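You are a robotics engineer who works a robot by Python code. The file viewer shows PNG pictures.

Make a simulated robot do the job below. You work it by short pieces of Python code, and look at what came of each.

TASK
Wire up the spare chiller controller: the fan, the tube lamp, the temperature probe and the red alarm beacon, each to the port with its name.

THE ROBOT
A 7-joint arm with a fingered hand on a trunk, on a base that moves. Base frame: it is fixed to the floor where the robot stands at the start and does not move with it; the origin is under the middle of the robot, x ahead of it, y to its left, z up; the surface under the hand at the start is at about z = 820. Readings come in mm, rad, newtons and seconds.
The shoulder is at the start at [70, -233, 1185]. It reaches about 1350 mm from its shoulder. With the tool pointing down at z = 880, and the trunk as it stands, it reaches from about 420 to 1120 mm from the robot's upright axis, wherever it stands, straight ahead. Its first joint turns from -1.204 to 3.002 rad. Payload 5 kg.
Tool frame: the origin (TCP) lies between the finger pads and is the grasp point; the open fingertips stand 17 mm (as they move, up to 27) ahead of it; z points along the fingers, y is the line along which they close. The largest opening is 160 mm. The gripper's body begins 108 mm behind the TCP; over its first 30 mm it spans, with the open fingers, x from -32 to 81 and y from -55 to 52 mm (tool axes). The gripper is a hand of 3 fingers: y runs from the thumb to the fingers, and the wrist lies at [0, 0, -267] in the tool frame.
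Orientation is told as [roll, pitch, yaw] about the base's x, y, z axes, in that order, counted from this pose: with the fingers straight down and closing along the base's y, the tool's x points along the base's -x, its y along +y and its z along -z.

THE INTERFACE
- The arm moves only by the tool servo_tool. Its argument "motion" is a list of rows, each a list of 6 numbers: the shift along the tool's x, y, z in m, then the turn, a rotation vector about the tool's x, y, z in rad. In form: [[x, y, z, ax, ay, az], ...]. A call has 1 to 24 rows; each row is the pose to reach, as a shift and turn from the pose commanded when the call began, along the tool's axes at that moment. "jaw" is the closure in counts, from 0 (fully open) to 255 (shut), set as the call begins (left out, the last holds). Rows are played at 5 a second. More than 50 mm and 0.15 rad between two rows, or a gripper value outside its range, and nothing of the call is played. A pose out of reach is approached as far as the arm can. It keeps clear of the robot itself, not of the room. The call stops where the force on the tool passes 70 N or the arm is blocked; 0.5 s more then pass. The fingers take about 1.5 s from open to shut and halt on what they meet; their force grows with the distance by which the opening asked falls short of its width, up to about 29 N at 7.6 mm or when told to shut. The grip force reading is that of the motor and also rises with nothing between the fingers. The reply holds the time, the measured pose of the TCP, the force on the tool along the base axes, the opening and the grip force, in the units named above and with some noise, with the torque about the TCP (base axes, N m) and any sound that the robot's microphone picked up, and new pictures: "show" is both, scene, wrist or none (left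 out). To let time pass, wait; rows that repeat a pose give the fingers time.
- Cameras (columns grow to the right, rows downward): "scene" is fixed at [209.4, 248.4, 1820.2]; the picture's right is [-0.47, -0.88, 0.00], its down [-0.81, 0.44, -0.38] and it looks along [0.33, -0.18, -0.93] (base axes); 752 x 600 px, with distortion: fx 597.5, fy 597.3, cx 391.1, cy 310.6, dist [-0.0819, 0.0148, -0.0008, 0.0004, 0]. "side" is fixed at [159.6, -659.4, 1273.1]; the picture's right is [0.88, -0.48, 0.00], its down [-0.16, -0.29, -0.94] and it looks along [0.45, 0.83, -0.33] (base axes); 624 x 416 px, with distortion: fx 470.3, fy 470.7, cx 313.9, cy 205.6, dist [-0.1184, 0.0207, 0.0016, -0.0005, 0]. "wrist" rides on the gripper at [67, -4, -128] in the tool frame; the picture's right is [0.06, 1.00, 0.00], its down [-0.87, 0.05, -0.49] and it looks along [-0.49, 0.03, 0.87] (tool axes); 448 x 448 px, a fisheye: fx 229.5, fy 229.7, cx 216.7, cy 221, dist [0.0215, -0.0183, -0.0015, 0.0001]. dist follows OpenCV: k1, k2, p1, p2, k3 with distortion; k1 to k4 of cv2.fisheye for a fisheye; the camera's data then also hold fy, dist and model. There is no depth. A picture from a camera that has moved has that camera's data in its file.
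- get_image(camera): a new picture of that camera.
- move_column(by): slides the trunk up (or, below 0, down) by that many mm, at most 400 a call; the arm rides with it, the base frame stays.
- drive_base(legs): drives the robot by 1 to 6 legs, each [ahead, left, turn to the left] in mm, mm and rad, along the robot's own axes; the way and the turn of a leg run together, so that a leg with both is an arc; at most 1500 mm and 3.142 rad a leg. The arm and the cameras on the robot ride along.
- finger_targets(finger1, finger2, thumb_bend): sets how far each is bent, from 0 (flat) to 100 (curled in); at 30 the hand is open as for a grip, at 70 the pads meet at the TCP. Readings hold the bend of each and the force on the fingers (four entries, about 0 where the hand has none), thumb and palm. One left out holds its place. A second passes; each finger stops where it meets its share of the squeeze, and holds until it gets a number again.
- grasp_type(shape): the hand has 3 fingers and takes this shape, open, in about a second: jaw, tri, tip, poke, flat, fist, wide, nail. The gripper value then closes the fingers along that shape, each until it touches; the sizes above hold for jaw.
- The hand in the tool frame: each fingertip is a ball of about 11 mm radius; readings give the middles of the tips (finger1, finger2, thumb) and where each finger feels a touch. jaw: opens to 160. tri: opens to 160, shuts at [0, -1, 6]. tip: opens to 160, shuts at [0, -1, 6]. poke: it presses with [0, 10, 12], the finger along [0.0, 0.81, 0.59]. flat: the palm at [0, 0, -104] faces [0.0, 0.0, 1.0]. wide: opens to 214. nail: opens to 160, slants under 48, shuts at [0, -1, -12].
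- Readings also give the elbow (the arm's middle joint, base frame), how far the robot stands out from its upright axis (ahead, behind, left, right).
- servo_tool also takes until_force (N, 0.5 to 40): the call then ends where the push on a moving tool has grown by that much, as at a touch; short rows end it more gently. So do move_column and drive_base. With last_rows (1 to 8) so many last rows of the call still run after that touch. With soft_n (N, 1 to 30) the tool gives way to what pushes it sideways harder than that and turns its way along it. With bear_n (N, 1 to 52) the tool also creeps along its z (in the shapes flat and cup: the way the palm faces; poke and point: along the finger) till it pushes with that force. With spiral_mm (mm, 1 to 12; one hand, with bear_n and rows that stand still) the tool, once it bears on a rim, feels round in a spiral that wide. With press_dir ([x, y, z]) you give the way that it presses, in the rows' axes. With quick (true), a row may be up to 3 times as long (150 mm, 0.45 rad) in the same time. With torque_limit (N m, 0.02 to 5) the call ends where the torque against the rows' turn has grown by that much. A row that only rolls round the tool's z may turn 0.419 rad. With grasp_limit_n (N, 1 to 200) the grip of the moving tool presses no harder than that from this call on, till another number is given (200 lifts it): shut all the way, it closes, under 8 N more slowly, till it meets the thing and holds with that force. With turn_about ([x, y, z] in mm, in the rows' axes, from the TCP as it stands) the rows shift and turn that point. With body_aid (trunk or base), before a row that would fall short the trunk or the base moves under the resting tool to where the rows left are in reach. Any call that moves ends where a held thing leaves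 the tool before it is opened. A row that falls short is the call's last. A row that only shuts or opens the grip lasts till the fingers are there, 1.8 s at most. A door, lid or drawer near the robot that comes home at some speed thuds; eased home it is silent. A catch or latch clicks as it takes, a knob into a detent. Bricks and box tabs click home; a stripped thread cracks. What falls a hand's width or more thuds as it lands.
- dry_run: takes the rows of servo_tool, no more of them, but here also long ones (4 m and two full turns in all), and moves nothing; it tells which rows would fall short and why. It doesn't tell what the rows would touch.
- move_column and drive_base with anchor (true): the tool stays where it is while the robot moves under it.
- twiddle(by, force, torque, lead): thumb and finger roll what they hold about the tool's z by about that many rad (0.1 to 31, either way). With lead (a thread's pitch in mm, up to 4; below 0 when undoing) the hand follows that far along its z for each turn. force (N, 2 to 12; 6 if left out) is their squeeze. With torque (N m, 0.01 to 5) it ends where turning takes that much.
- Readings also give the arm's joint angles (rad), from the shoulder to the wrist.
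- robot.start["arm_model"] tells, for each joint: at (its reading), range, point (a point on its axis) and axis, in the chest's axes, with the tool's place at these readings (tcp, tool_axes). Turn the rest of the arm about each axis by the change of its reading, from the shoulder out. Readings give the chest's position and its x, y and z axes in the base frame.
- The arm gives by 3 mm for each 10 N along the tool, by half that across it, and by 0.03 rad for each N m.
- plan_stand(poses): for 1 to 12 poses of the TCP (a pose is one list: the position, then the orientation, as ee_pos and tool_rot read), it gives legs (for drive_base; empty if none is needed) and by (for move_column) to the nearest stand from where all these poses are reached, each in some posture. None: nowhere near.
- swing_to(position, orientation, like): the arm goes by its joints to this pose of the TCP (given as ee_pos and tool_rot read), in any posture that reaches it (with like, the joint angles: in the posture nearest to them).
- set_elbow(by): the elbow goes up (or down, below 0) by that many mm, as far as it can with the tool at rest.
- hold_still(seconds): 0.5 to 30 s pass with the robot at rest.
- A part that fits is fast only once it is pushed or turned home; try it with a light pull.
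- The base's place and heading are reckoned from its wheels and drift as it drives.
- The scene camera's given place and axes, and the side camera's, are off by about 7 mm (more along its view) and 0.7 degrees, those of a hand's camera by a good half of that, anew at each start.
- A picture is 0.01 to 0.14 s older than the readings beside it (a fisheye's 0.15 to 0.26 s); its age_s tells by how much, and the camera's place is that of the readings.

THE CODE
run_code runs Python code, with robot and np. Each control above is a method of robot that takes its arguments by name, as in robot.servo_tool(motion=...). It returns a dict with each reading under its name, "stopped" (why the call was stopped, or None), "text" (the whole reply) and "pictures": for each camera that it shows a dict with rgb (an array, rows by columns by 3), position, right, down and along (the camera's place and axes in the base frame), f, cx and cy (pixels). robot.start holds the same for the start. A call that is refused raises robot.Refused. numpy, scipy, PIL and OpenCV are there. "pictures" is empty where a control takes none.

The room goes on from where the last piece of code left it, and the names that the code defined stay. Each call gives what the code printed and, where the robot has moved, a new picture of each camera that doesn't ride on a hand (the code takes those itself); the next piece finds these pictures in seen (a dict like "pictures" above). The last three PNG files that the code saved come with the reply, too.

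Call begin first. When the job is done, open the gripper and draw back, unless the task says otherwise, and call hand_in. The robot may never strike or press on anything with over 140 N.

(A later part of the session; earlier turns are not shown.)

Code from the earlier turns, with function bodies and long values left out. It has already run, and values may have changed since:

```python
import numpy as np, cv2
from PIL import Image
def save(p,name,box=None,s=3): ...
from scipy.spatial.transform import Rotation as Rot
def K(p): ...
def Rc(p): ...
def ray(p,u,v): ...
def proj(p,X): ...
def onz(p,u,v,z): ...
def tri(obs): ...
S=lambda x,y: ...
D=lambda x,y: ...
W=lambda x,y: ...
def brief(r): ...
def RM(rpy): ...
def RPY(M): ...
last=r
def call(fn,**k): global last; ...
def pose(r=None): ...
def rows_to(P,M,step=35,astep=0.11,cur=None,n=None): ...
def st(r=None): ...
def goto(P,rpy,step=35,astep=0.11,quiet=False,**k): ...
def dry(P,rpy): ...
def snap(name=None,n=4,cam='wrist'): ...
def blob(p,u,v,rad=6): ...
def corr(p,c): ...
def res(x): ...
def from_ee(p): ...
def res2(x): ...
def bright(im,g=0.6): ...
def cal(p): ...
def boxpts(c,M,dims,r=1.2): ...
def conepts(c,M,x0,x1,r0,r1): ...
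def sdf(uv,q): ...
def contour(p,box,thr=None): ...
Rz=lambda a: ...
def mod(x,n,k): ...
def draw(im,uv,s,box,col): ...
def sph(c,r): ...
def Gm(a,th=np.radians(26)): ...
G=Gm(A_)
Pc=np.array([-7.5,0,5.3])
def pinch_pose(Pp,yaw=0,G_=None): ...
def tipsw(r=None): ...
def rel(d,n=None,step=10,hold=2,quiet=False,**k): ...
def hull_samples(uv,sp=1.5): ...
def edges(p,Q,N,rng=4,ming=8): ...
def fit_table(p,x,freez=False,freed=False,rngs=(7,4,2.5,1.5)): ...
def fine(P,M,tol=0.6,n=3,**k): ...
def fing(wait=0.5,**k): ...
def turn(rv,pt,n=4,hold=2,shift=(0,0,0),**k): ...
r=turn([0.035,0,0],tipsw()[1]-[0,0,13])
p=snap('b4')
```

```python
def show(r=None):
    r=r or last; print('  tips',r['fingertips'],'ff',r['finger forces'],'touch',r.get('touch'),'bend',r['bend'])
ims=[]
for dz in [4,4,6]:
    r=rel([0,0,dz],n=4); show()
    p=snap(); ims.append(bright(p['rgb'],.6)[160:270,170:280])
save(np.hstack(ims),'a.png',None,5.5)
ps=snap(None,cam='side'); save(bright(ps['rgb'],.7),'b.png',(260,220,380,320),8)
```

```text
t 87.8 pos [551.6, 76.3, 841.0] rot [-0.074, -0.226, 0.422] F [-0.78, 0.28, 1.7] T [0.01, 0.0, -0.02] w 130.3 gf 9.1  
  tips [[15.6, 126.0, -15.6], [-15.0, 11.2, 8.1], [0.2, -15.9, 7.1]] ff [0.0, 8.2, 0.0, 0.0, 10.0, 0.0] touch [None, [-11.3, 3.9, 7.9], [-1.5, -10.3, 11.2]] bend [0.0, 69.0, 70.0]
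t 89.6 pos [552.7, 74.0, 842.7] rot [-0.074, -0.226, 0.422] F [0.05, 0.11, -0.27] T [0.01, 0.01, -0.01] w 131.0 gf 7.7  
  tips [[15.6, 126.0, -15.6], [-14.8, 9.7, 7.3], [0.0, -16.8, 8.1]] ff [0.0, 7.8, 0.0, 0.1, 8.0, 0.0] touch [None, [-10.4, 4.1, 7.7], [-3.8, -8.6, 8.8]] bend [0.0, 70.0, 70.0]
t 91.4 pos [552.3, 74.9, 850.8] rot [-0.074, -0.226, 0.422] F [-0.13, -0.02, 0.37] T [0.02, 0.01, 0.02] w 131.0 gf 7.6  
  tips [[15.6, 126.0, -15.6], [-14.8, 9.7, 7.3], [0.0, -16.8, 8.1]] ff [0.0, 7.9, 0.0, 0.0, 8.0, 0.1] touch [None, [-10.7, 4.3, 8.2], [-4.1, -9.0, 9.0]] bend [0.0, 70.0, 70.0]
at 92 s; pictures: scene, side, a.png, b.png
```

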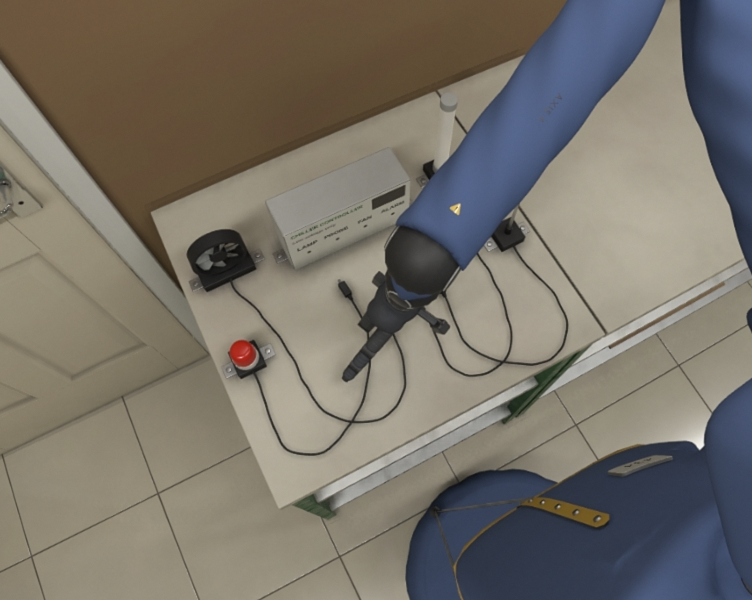

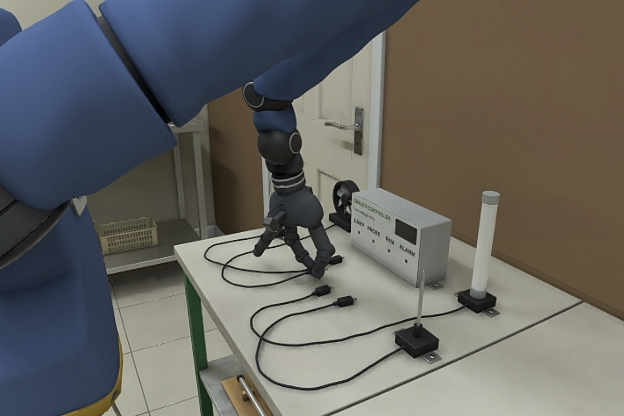

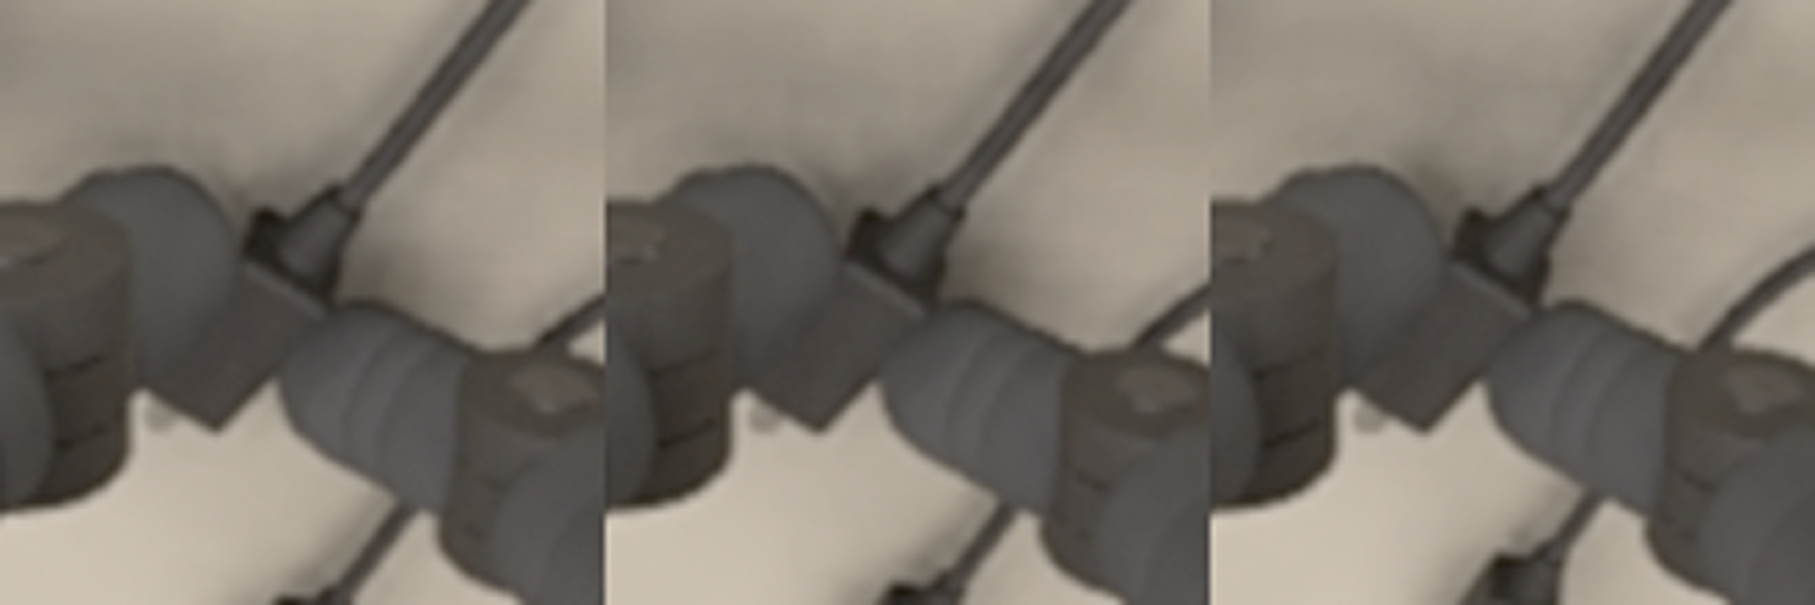

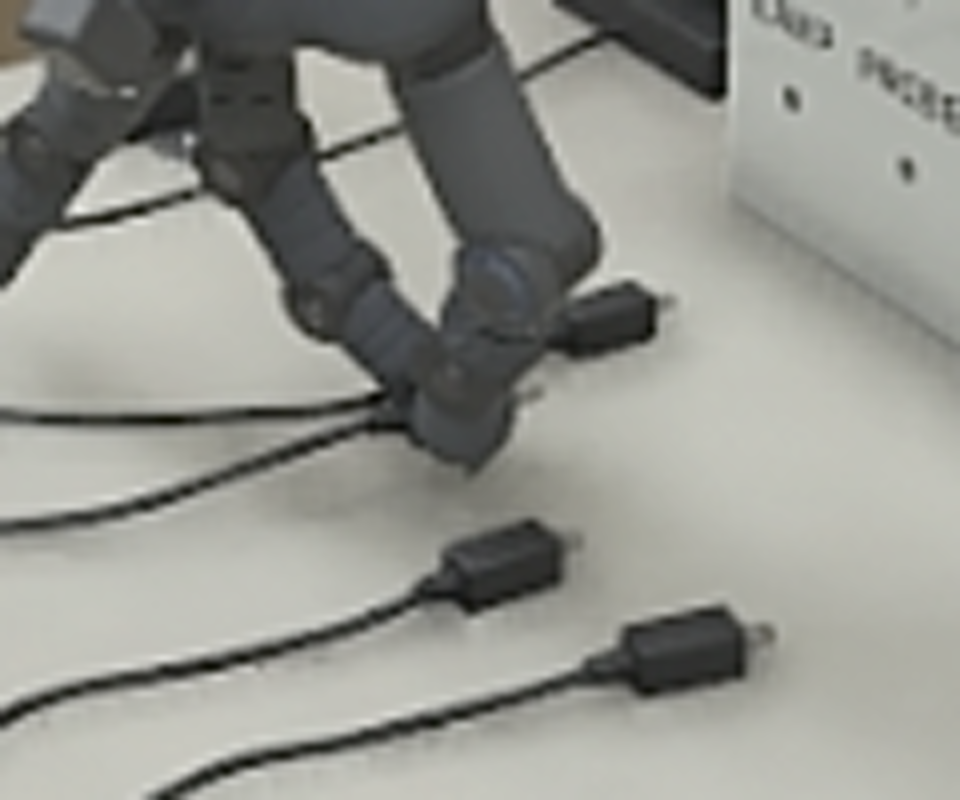

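```python
ims=[]
for f2,tb in [(72,72),(74,74)]:
    fing(finger2=f2,thumb_bend=tb,wait=1)
    p=snap(); ims.append(bright(p['rgb'],.6)[160:270,170:280])
r=call('hold_still',seconds=5); show()
p=snap('b5'); ims.append(bright(p['rgb'],.6)[160:270,170:280])
save(np.hstack(ims),'a.png',None,5.5)
```

```text
bend [0.0, 66.0, 75.0] tips [[15.6, 126.0, -15.6], [-14.6, 17.8, 7.0], [-0.7, -1.3, -1.3]] ff [0.1, 10.7, 0.0, 0.0, 12.1, 0.1] touch [None, [-10.9, 12.0, 10.1], [-6.0, -1.0, 13.0]] F [-0.04, -0.16, -0.36] gf 11.7 
bend [0.0, 73.0, 77.0] tips [[15.6, 126.0, -15.6], [-14.6, 4.0, 4.2], [-0.5, 0.9, -2.4]] ff [0.0, 0.0, 0.0, 0.1, 0.0, 0.0] touch None F [-0.11, -0.06, -0.03] gf 0.1 
  tips [[15.6, 126.0, -15.6], [-14.6, 4.0, 4.2], [0.4, 2.0, -3.2]] ff [0.0, 0.0, 0.1, 0.0, 0.0, 0.0] touch None bend [0.0, 73.0, 76.0]
at 103 s; pictures: scene, side, a.png
```

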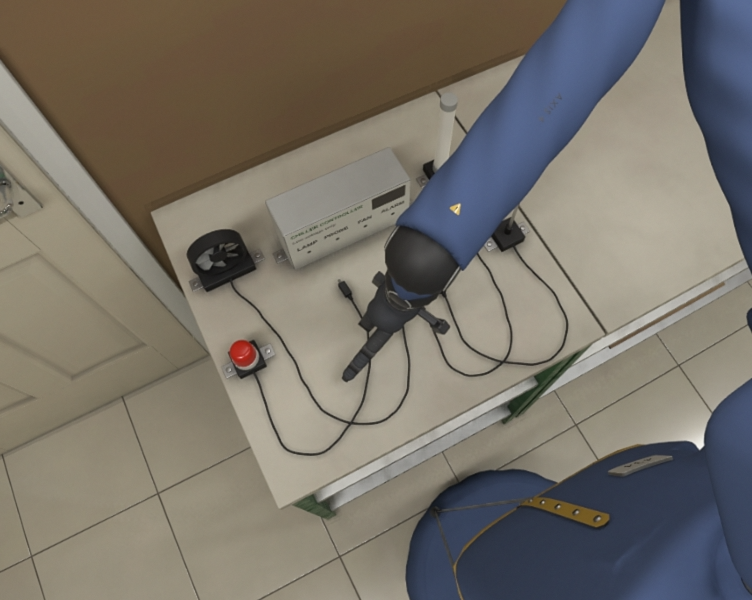

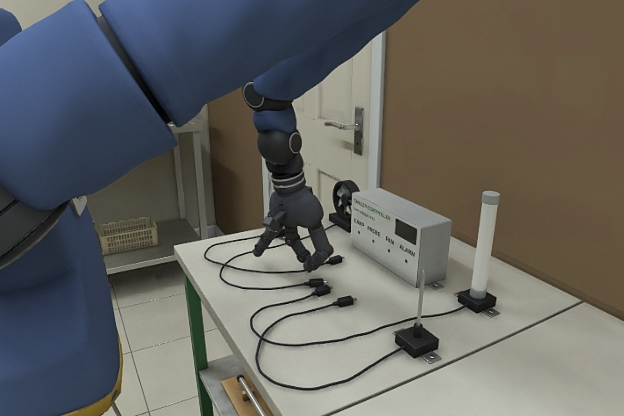

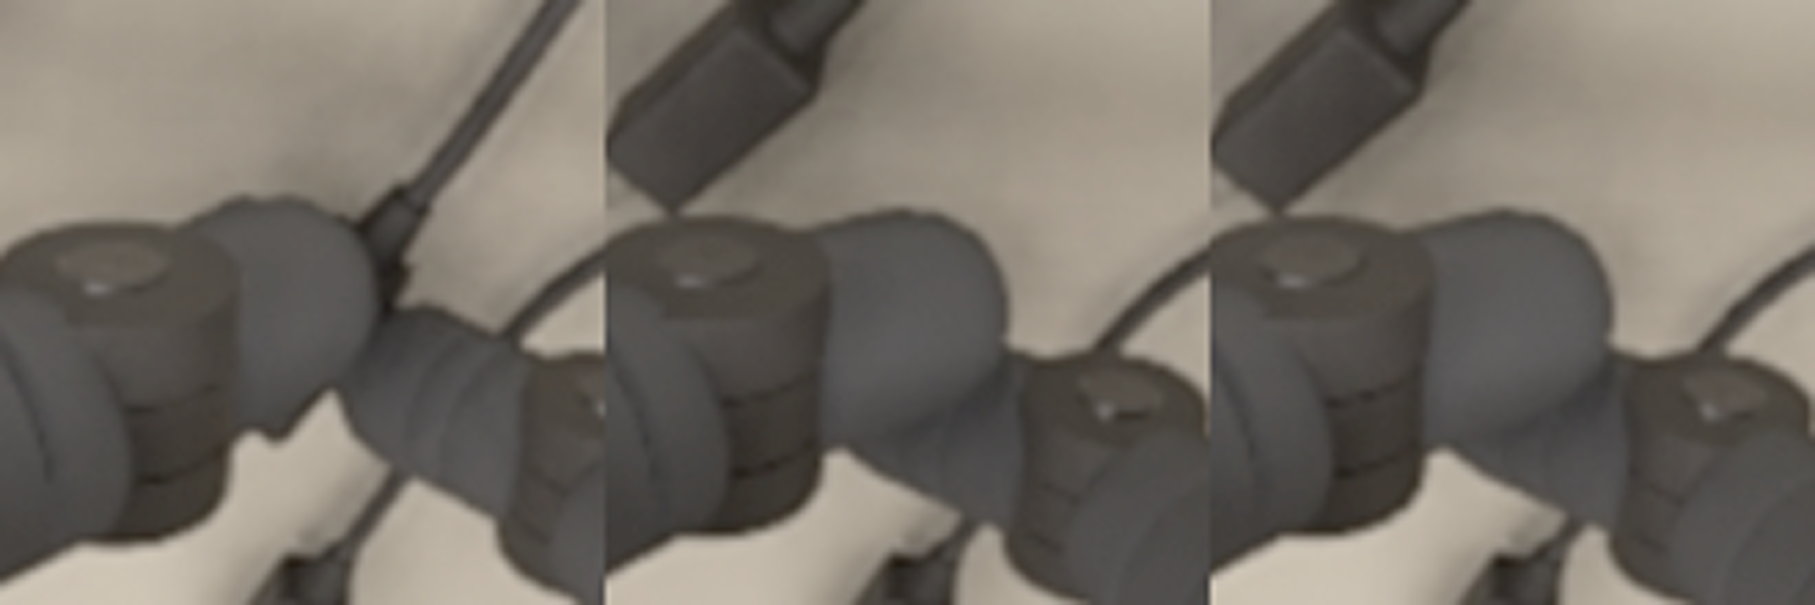

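```python
rel([0,0,30])
fing(finger2=64,thumb_bend=64,wait=1)
p=snap('b6'); save(bright(p['rgb'],.7),'a.png',None,2.5)
```

```text
t 104.4 pos [552.5, 75.6, 880.7] rot [-0.074, -0.226, 0.422] F [0.05, -0.3, -0.03] T [-0.02, 0.03, 0.01] w 111.4 gf 0.0  
bend [0.0, 64.0, 64.0] tips [[15.6, 126.0, -15.6], [-15.3, 22.9, 7.0], [0.4, -23.9, 5.4]] ff [0.0, 0.0, 0.0, 0.0, 0.1, 0.0] touch None F [0.1, -0.1, 0.34] gf 0.0
at 107 s; pictures: scene, side, a.png
```

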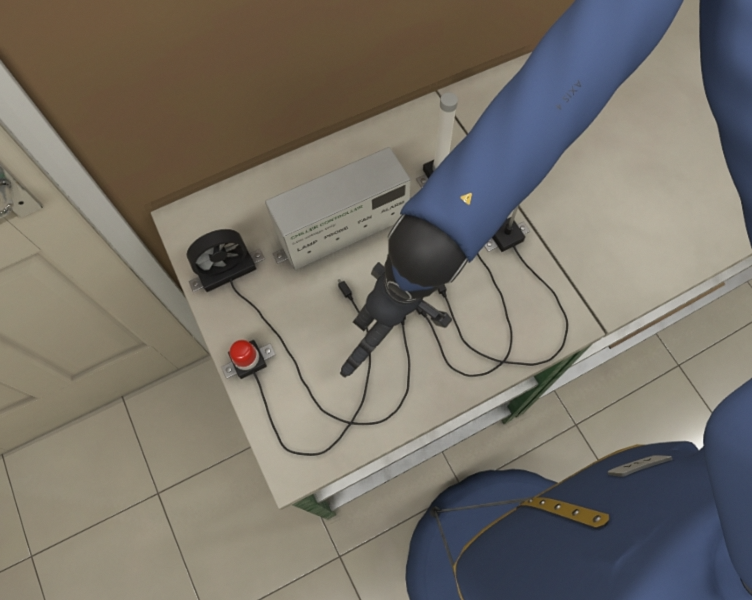

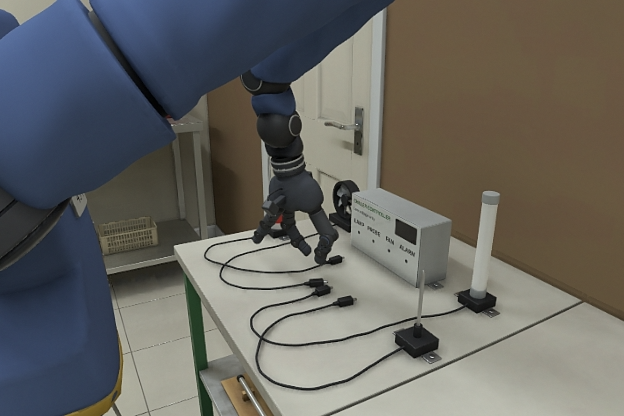

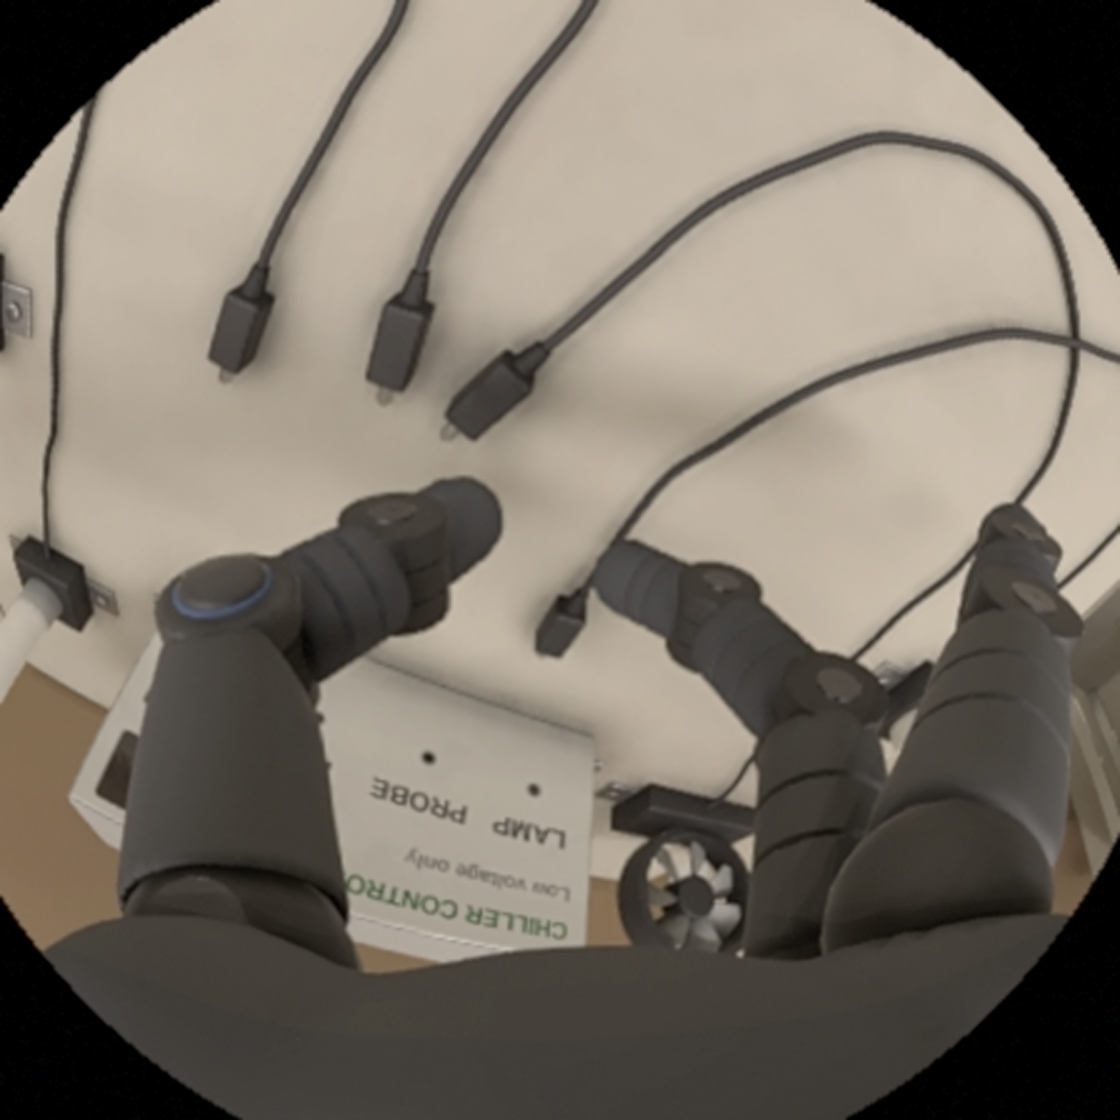

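```python
pc=cal(p)
def W2(p,x,y,s=2.5,z=833.3,off=(0,0)): return onz(cal(p),(x+.5)/s-.5+off[0],(y+.5)/s-.5+off[1],z)
a=W2(p,517,384); b=W2(p,462,428); print(a,b); c=(a+b)/2
yB=fit_table(p,[c[0],c[1],np.arctan2(*(b-a)[1::-1])]); print(yB)
print(fit_table(p,[548.5,17,0.08])); print(fit_table(p,[565.7,-37,-0.116])); print(fit_table(p,[639,120,0.08]))
def topview(p,box=(380,740,-220,340),s=2.5,z=823):
    xs=np.arange(box[1],box[0],-1/s); ys=np.arange(box[3],box[2],-1/s); X,Y=np.meshgrid(xs,ys,indexing='ij')
    uv=proj(p,np.stack([X.ravel(),Y.ravel(),np.full(X.size,z)],1)).reshape(*X.shape,2).astype(np.float32)
    im=cv2.remap(bright(p['rgb'],.7),uv[...,0],uv[...,1],cv2.INTER_CUBIC)
    for x_ in range(int(np.ceil(box[0]/50))*50,box[1],50):
        r_=int((box[1]-x_)*s); cv2.line(im,(0,r_),(im.shape[1],r_),(0,120,255),1); cv2.putText(im,str(x_),(2,r_-2),0,0.5,(0,0,255),1)
    for y_ in range(int(np.ceil(box[2]/50))*50,box[3],50):
        c_=int((box[3]-y_)*s); cv2.line(im,(c_,0),(c_,im.shape[0]),(0,120,255),1); cv2.putText(im,str(y_),(c_+2,14),0,0.5,(0,0,255),1)
    return im
Image.fromarray(topview(pc,(440,680,-80,200),4,827)).save('a.png')
```

```text
[543.127  54.636 833.3  ] [565.33   45.644 833.3  ]
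(array([553.882,  49.165,  -0.347, 826.7  ,  27.   ,  13.2  ,  13.2  ]), np.float64(0.1294143991261947), 51)
(array([549.827,  16.164,   0.086, 826.7  ,  27.   ,  13.2  ,  13.2  ]), np.float64(0.1623487690130609), 50)
(array([566.741, -37.894,  -0.112, 826.7  ,  27.   ,  13.2  ,  13.2  ]), np.float64(0.12822561663144721), 46)
(array([640.875, 120.019,   0.075, 826.7  ,  27.   ,  13.2  ,  13.2  ]), np.float64(0.11654525979002964), 34)
at 107 s; pictures: a.png
```

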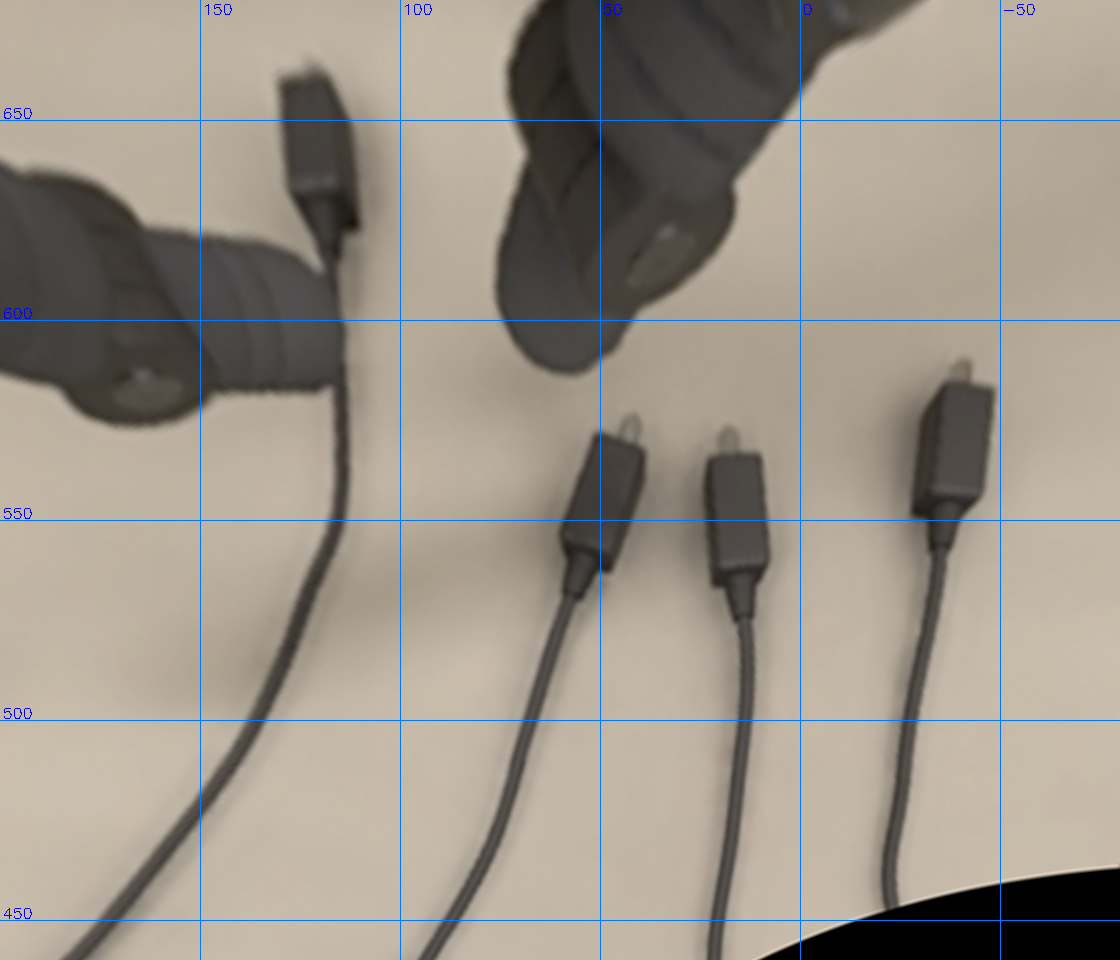

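```python
def pinch_pose(Pp,yaw=0,roll=0.012,pitch=0):
    M=Rz(yaw)@Rot.from_euler('yx',[pitch,roll]).as_matrix()@G.T
    return np.array(Pp,float)-M@Pc,M
fing(finger2=63,thumb_bend=68,wait=0.5)
y=yB[0]; ax=np.array([np.cos(y[2]),np.sin(y[2]),0]); lf=np.array([-ax[1],ax[0],0])
c=np.array([y[0]-0.8,y[1],0])
goto(*pinch_pose(c-ax*16-lf*2+[0,0,860],y[2]))
goto(*pinch_pose(c-ax*16-lf*2+[0,0,840],y[2]),step=5,until_force=3); print(tipsw()); show()
p=snap('b7'); print(fit_table(p,y[:3],rngs=(4,2,1.5)),fit_table(p,[549,16.5,0.08],rngs=(4,2,1.5)))
save(bright(p['rgb'],.7),'a.png',(130,150,310,300),6)
```

```text
bend [0.0, 63.0, 68.0] tips [[15.6, 126.0, -15.6], [-15.0, 24.3, 7.0], [1.2, -16.2, 4.7]] ff [0.0, 0.0, 0.0, 0.0, 0.1, 0.0] touch None F [0.0, -0.55, -0.15] gf 0.1 
t 109.4 pos [526.9, 51.8, 863.7] rot [-0.095, -0.227, 0.114] F [-0.68, 0.03, 0.03] T [0.0, 0.05, 0.02] w 130.2 gf 0.1  
t 111.1 pos [530.0, 51.5, 842.4] rot [-0.095, -0.225, 0.116] F [-0.34, 0.37, -0.13] T [0.0, 0.01, -0.03] w 130.2 gf 0.1  
[[499.414 175.706 842.407]
 [543.856  76.8   836.707]
 [531.453  34.984 839.069]]
  tips [[15.6, 126.0, -15.6], [-15.0, 24.3, 7.0], [1.2, -16.2, 4.7]] ff [0.1, 0.0, 0.1, 0.1, 0.1, 0.1] touch None bend [0.0, 63.0, 68.0]
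(array([554.041,  48.189,  -0.347, 826.7  ,  27.   ,  13.2  ,  13.2  ]), np.float64(0.12637097319377466), 33) (array([549.291,  14.785,   0.076, 826.7  ,  27.   ,  13.2  ,  13.2  ]), np.float64(0.2203122001570861), 10)
at 112 s; pictures: scene, side, a.png
```

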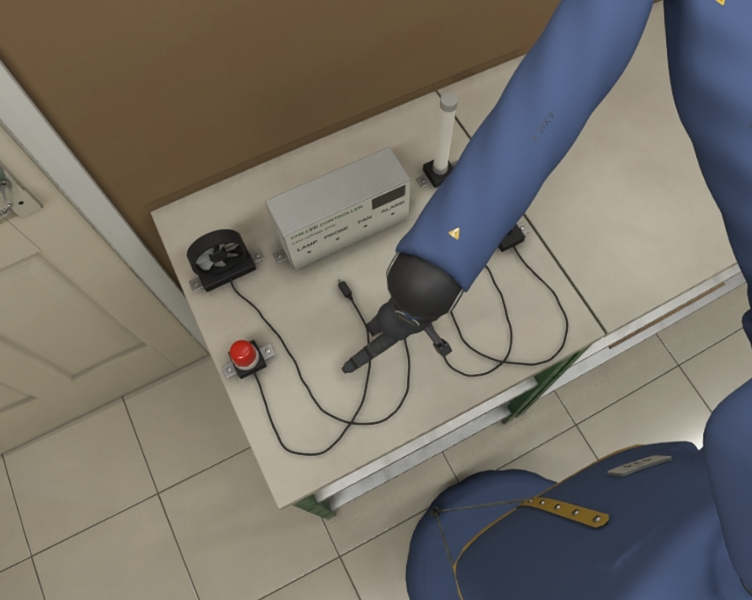

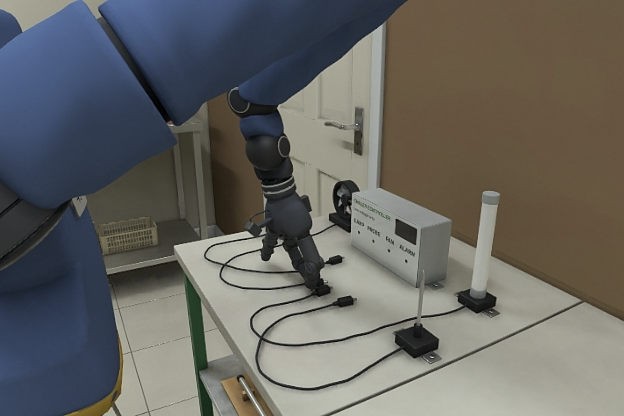

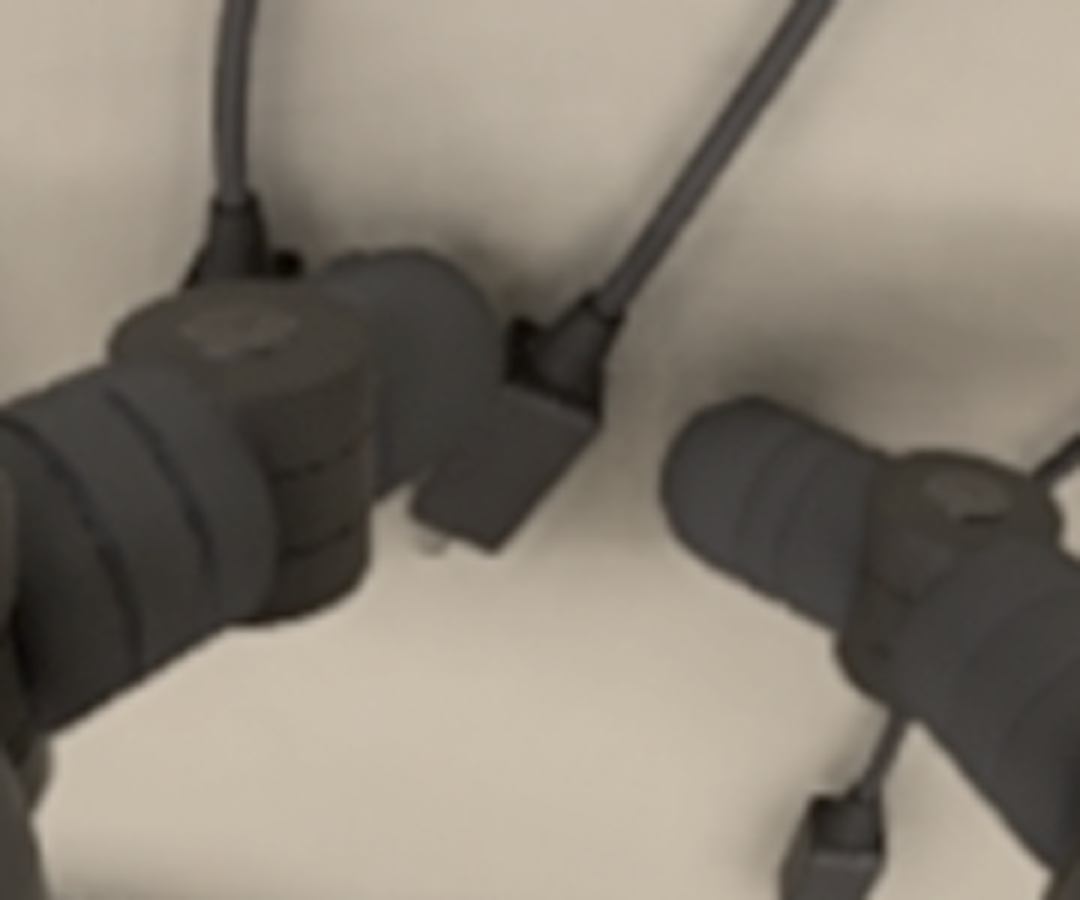

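```python
rel([11,-1.3,0],n=4); print(tipsw()); show()
fing(finger2=66)
r=rel([0,0,-6],n=12,hold=0,until_force=1.2); r=call('hold_still',seconds=0.5); st(); print(tipsw()); show()
ims=[]
p=snap(); ims.append(bright(p['rgb'],.6)[160:270,170:280])
for f2 in [68,70]:
    fing(finger2=f2,wait=0.5)
    p=snap(); ims.append(bright(p['rgb'],.6)[160:270,170:280])
print(tipsw())
save(np.hstack(ims),'a.png',None,5.5)
```

```text
t 113.1 pos [541.5, 51.4, 841.7] rot [-0.095, -0.225, 0.116] F [-0.19, 0.05, -0.15] T [0.01, 0.02, 0.01] w 130.2 gf 0.1  
[[510.914 175.606 841.707]
 [555.356  76.7   836.007]
 [542.953  34.884 838.369]]
  tips [[15.6, 126.0, -15.6], [-15.0, 24.3, 7.0], [1.2, -16.2, 4.7]] ff [0.0, 0.2, 0.0, 0.0, 0.0, 0.0] touch None bend [0.0, 63.0, 68.0]
bend [0.0, 66.0, 68.0] tips [[15.6, 126.0, -15.6], [-15.4, 17.8, 7.6], [-0.2, -16.9, 4.8]] ff [0.0, 0.0, 0.1, 0.0, 0.0, 0.0] touch None F [-0.03, 0.1, -0.13] gf 0.0 
t 116.9 pos [541.7, 51.2, 838.3] rot [-0.095, -0.225, 0.116] F [0.3, -0.2, 0.6] T [0.02, -0.03, 0.01] w 128.9 gf 0.0 STOP stopped in row 9: the force on the tool changed by as much as was asked; the commanded pose now lies on the row's line, as far along as the tool got
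t 117.4 pos [541.7, 51.2, 838.3] rot [-0.095, -0.225, 0.116] F [-0.12, 0.2, -0.08] T [0.0, -0.03, 0.03] w 130.1 gf 0.1  
[[511.114 175.406 838.307]
 [556.694  70.061 832.715]
 [544.421  34.579 835.795]]
  tips [[15.6, 126.0, -15.6], [-15.4, 17.8, 7.6], [-0.2, -16.5, 4.2]] ff [0.1, 0.0, 0.1, 0.0, 0.1, 0.0] touch None bend [0.0, 66.0, 68.0]
bend [0.0, 68.0, 68.0] tips [[15.6, 126.0, -15.6], [-14.7, 14.9, 7.2], [1.0, -15.8, 4.5]] ff [0.1, 0.7, 0.1, 0.0, 0.6, 0.0] touch [None, [-11.2, 6.1, 6.0], [-5.1, -6.6, 5.9]] F [-0.2, 0.01, 1.06] gf 0.6 
bend [0.0, 68.0, 68.0] tips [[15.6, 126.0, -15.6], [-15.6, 14.5, 6.2], [-0.7, -13.5, 3.0]] ff [0.0, 4.0, 0.0, 0.1, 4.0, 0.0] touch [None, [-10.7, 6.3, 6.0], [-5.0, -5.0, 5.0]] F [0.25, 0.17, -0.06] gf 3.9 
[[511.114 175.406 838.307]
 [556.875  66.908 834.423]
 [544.344  37.692 836.793]]
at 122 s; pictures: scene, side, a.png
```

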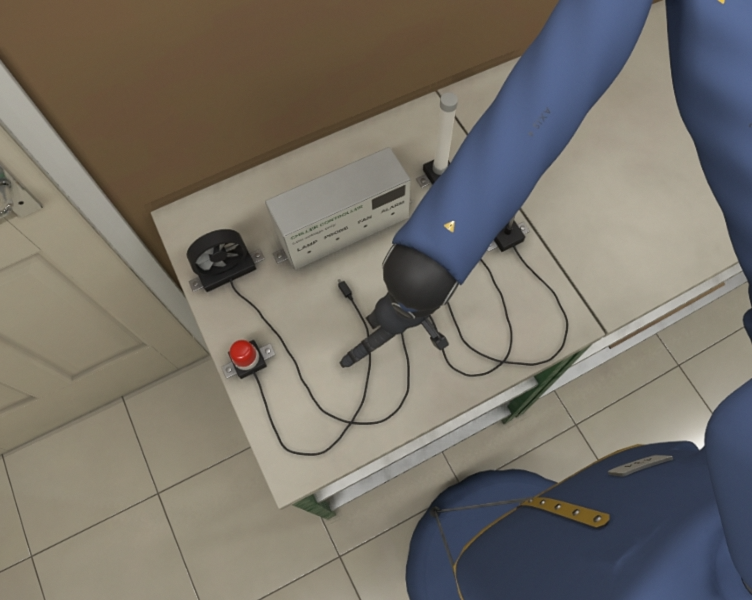

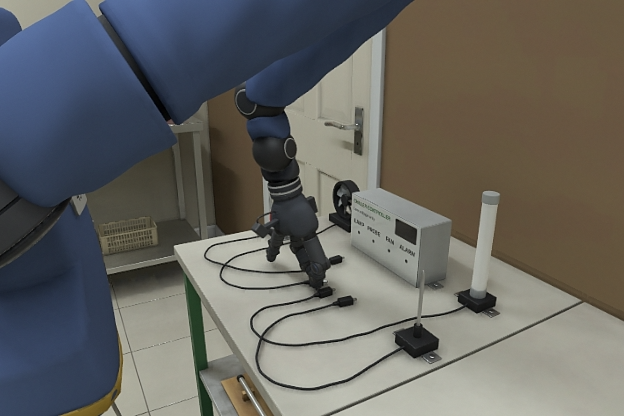

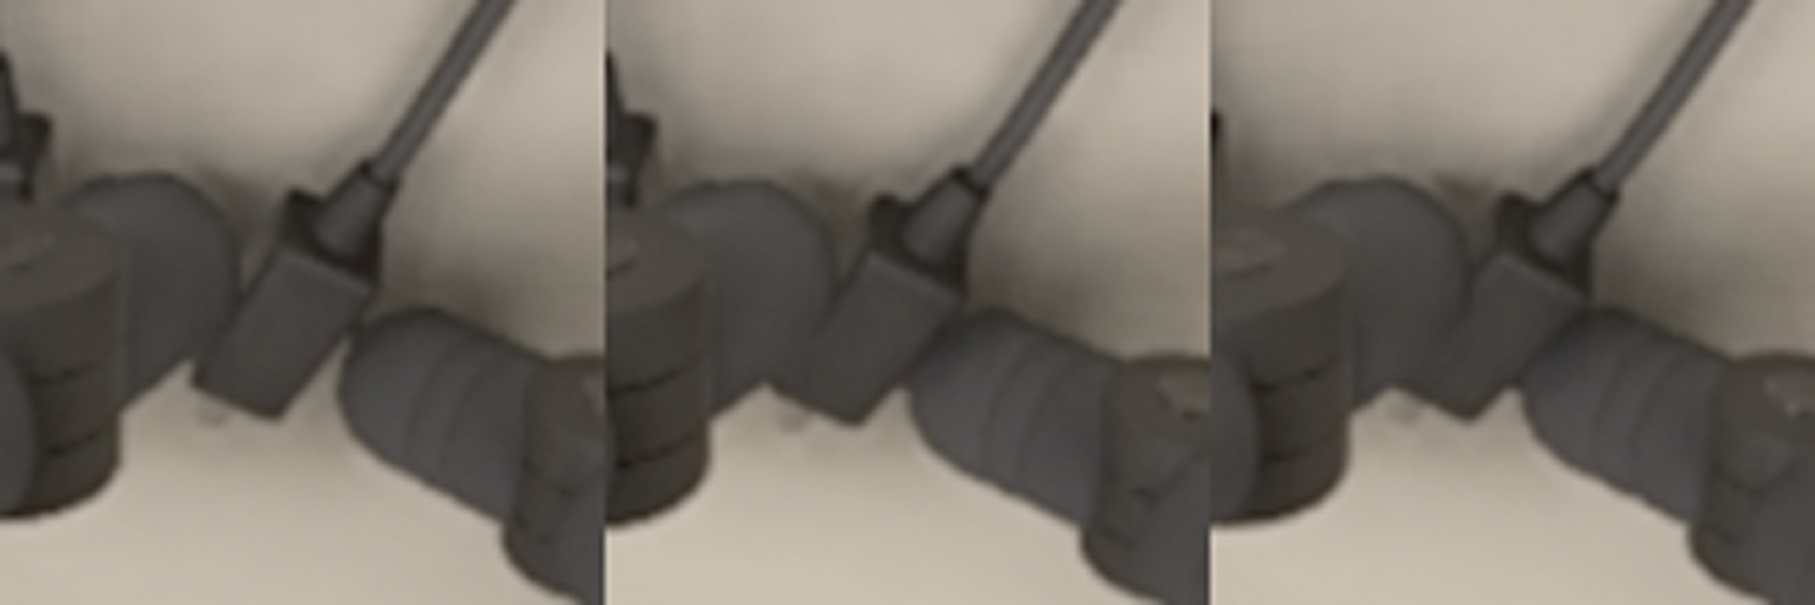

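```python
ims=[]
for f2 in [71,72,73]:
    r=fing(finger2=f2,wait=0.5)
    p=snap(); ims.append(bright(p['rgb'],.6)[160:270,170:280])
    if r['fingertips'][2][1]>-9 or r['finger forces'][1]>11: break
print(tipsw())
save(np.hstack(ims),'a.png',None,5.5)
```

```text
bend [0.0, 70.0, 68.0] tips [[15.6, 126.0, -15.6], [-15.0, 8.2, 7.7], [0.0, -17.8, 6.0]] ff [0.0, 9.9, 0.1, 0.0, 10.1, 0.0] touch [None, [-11.3, 2.6, 6.9], [-3.6, -10.6, 7.1]] F [-0.06, 0.14, 0.34] gf 9.8 
bend [0.0, 71.0, 68.0] tips [[15.6, 126.0, -15.6], [-14.9, 8.6, 5.0], [-0.1, -18.0, 6.0]] ff [0.0, 11.0, 0.0, 0.1, 11.1, 0.0] touch [None, [-10.9, 2.0, 6.9], [-3.8, -10.0, 7.3]] F [0.04, 0.23, 0.62] gf 10.5 
bend [0.0, 71.0, 68.0] tips [[15.6, 126.0, -15.6], [-14.6, 8.5, 3.8], [-0.1, -18.0, 6.0]] ff [0.0, 10.2, 0.1, 0.1, 11.1, 0.0] touch [None, [-10.4, 3.2, 8.1], [-3.8, -11.0, 6.7]] F [-0.14, 0.35, 0.19] gf 10.9 
[[511.114 175.506 838.407]
 [555.916  61.112 837.184]
 [544.882  33.058 834.264]]
at 128 s; pictures: scene, side, a.png
```

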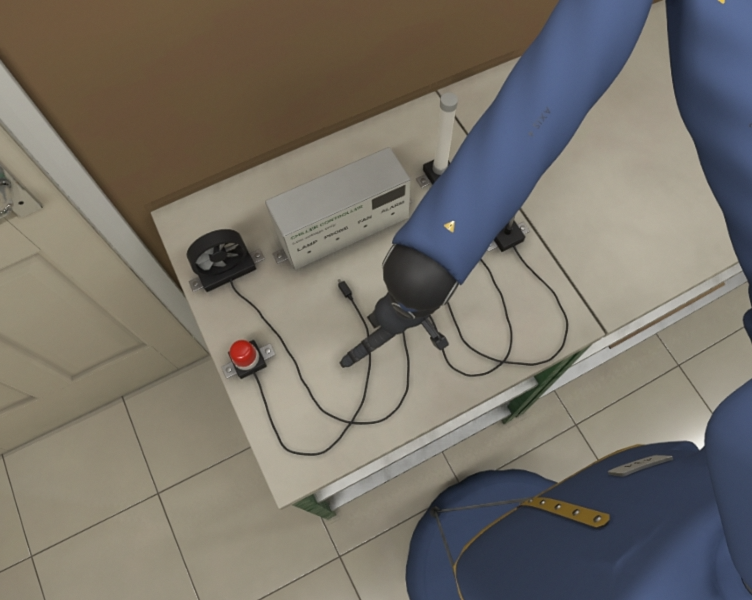

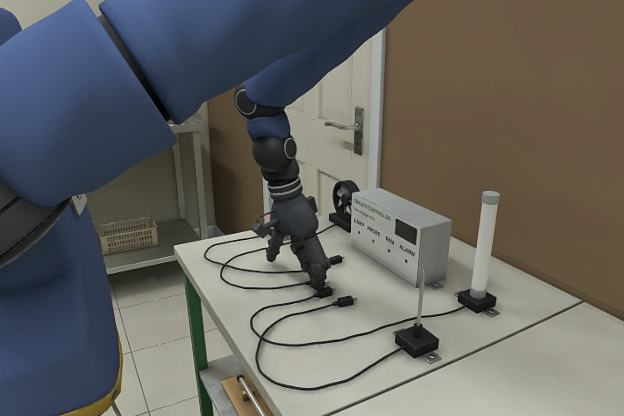

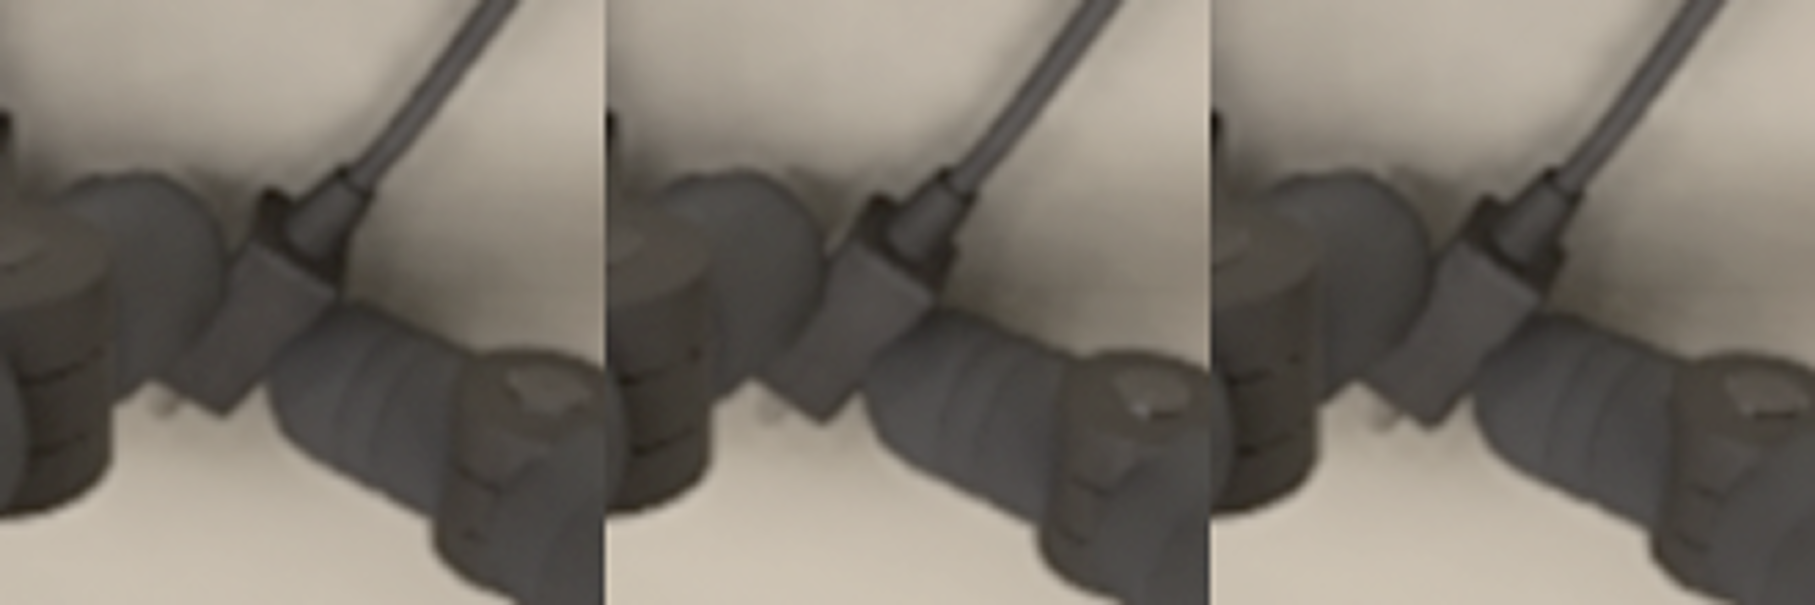

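```python
ims=[]
fing(finger2=69,wait=0.3); fing(finger2=65,wait=0.5); fing(thumb_bend=67,wait=0.5)
p=snap(); ims.append(bright(p['rgb'],.6)[160:270,170:280]); y=fit_table(p,[554,47,-0.35],rngs=(4,2,1.5)); print(y); print(tipsw())
r=rel([0,0,-4],n=8,hold=0,until_force=2.5); r=call('hold_still',seconds=0.5); st(); print(tipsw()); show()
p=snap(); ims.append(bright(p['rgb'],.6)[160:270,170:280]); y=fit_table(p,[554,47,-0.35],rngs=(4,2,1.5)); print(y)
save(np.hstack(ims),'a.png',None,5.5)
```

```text
Traceback (most recent call last):
  File "code24", line 3, in <module>
    fing(finger2=69,wait=0.3); fing(finger2=65,wait=0.5); fing(thumb_bend=67,wait=0.5)
    ~~~~^^^^^^^^^^^^^^^^^^^^^
  File "code15", line 4, in fing
    if wait: r=call('hold_still',seconds=wait)
               ~~~~^^^^^^^^^^^^^^^^^^^^^^^^^^^
  File "code4", line 8, in call
    r=getattr(robot,fn)(**k)
Refused: 0.3 is not a number from 0.5 to 30
at 129 s; pictures: scene, side
```

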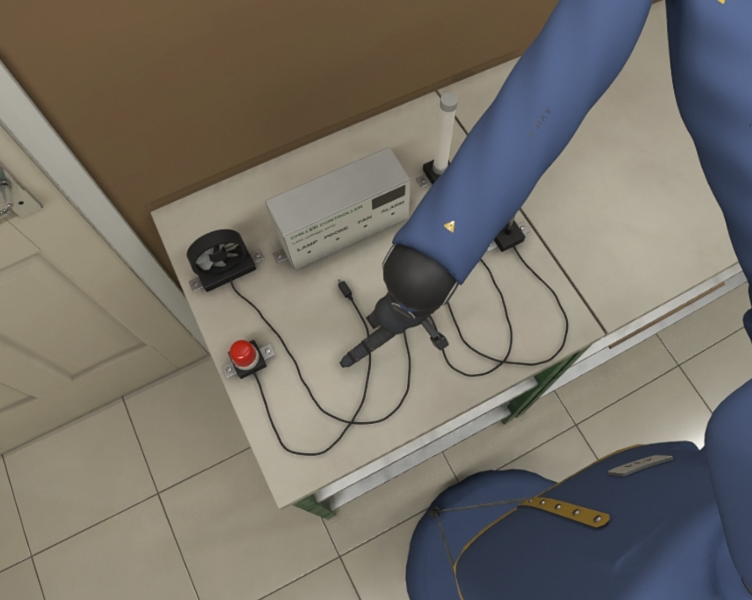

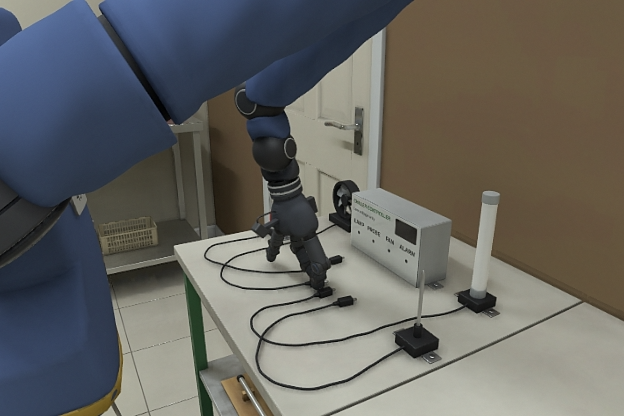

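```python
ims=[]
show()
fing(finger2=65,wait=0.5); fing(thumb_bend=67,wait=0.5)
p=snap(); ims.append(bright(p['rgb'],.6)[160:270,170:280]); y=fit_table(p,[554,47,-0.35],rngs=(4,2,1.5)); print(y); print(tipsw())
r=rel([0,0,-4],n=8,hold=0,until_force=2.5); r=call('hold_still',seconds=0.5); st(); print(tipsw()); show()
p=snap(); ims.append(bright(p['rgb'],.6)[160:270,170:280]); y=fit_table(p,[554,47,-0.35],rngs=(4,2,1.5)); print(y)
save(np.hstack(ims),'a.png',None,5.5)
```

```text
tips [[15.6, 126.0, -15.6], [-15.6, 12.0, 5.7], [0.0, -18.8, 6.5]] ff [0.0, 0.9, 0.0, 0.1, 1.5, 0.1] touch [None, [-11.3, 3.3, 6.2], [-0.4, -14.2, 12.4]] bend [0.0, 69.0, 68.0]
bend [0.0, 65.0, 68.0] tips [[15.6, 126.0, -15.6], [-15.6, 21.2, 4.8], [0.0, -18.8, 6.5]] ff [0.0, 0.1, 0.0, 0.0, 0.3, 0.0] touch [None, None, [7.3, -20.9, 19.6]] F [-0.3, 0.1, -0.13] gf 0.0 
bend [0.0, 65.0, 67.0] tips [[15.6, 126.0, -15.6], [-15.6, 21.0, 6.7], [-0.4, -17.6, 5.4]] ff [0.0, 0.0, 0.0, 0.0, 0.0, 0.0] touch None F [0.01, -0.15, 0.08] gf 0.1 
(array([554.547,  49.738,  -0.289, 826.7  ,  27.   ,  13.2  ,  13.2  ]), np.float64(0.15521055229147804), 34)
[[511.114 175.406 838.307]
 [556.378  73.317 833.337]
 [544.996  33.429 834.776]]
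t 133.8 pos [541.6, 50.8, 838.0] rot [-0.097, -0.225, 0.116] F [-0.5, 0.0, 2.2] T [-0.03, -0.01, 0.0] w 131.5 gf 1.3 STOP stopped in row 3: the force on the tool changed by as much as was asked; the commanded pose now lies on the row's line, as far along as the tool got
t 134.3 pos [541.4, 49.6, 837.1] rot [-0.097, -0.225, 0.116] F [-0.33, -0.48, 2.12] T [-0.02, -0.01, 0.03] w 131.5 gf 0.1  
[[510.869 173.82  836.86 ]
 [556.089  71.701 832.097]
 [544.689  31.821 833.612]]
  tips [[15.6, 126.0, -15.6], [-15.6, 21.0, 6.7], [-0.4, -17.6, 5.4]] ff [0.0, 0.1, 0.1, 0.0, 0.7, 0.0] touch [None, None, [6.5, -20.0, 19.3]] bend [0.0, 65.0, 67.0]
(array([554.206,  48.828,  -0.293, 826.7  ,  27.   ,  13.2  ,  13.2  ]), np.float64(0.2705055853738159), 35)
at 135 s; pictures: scene, side, a.png
```

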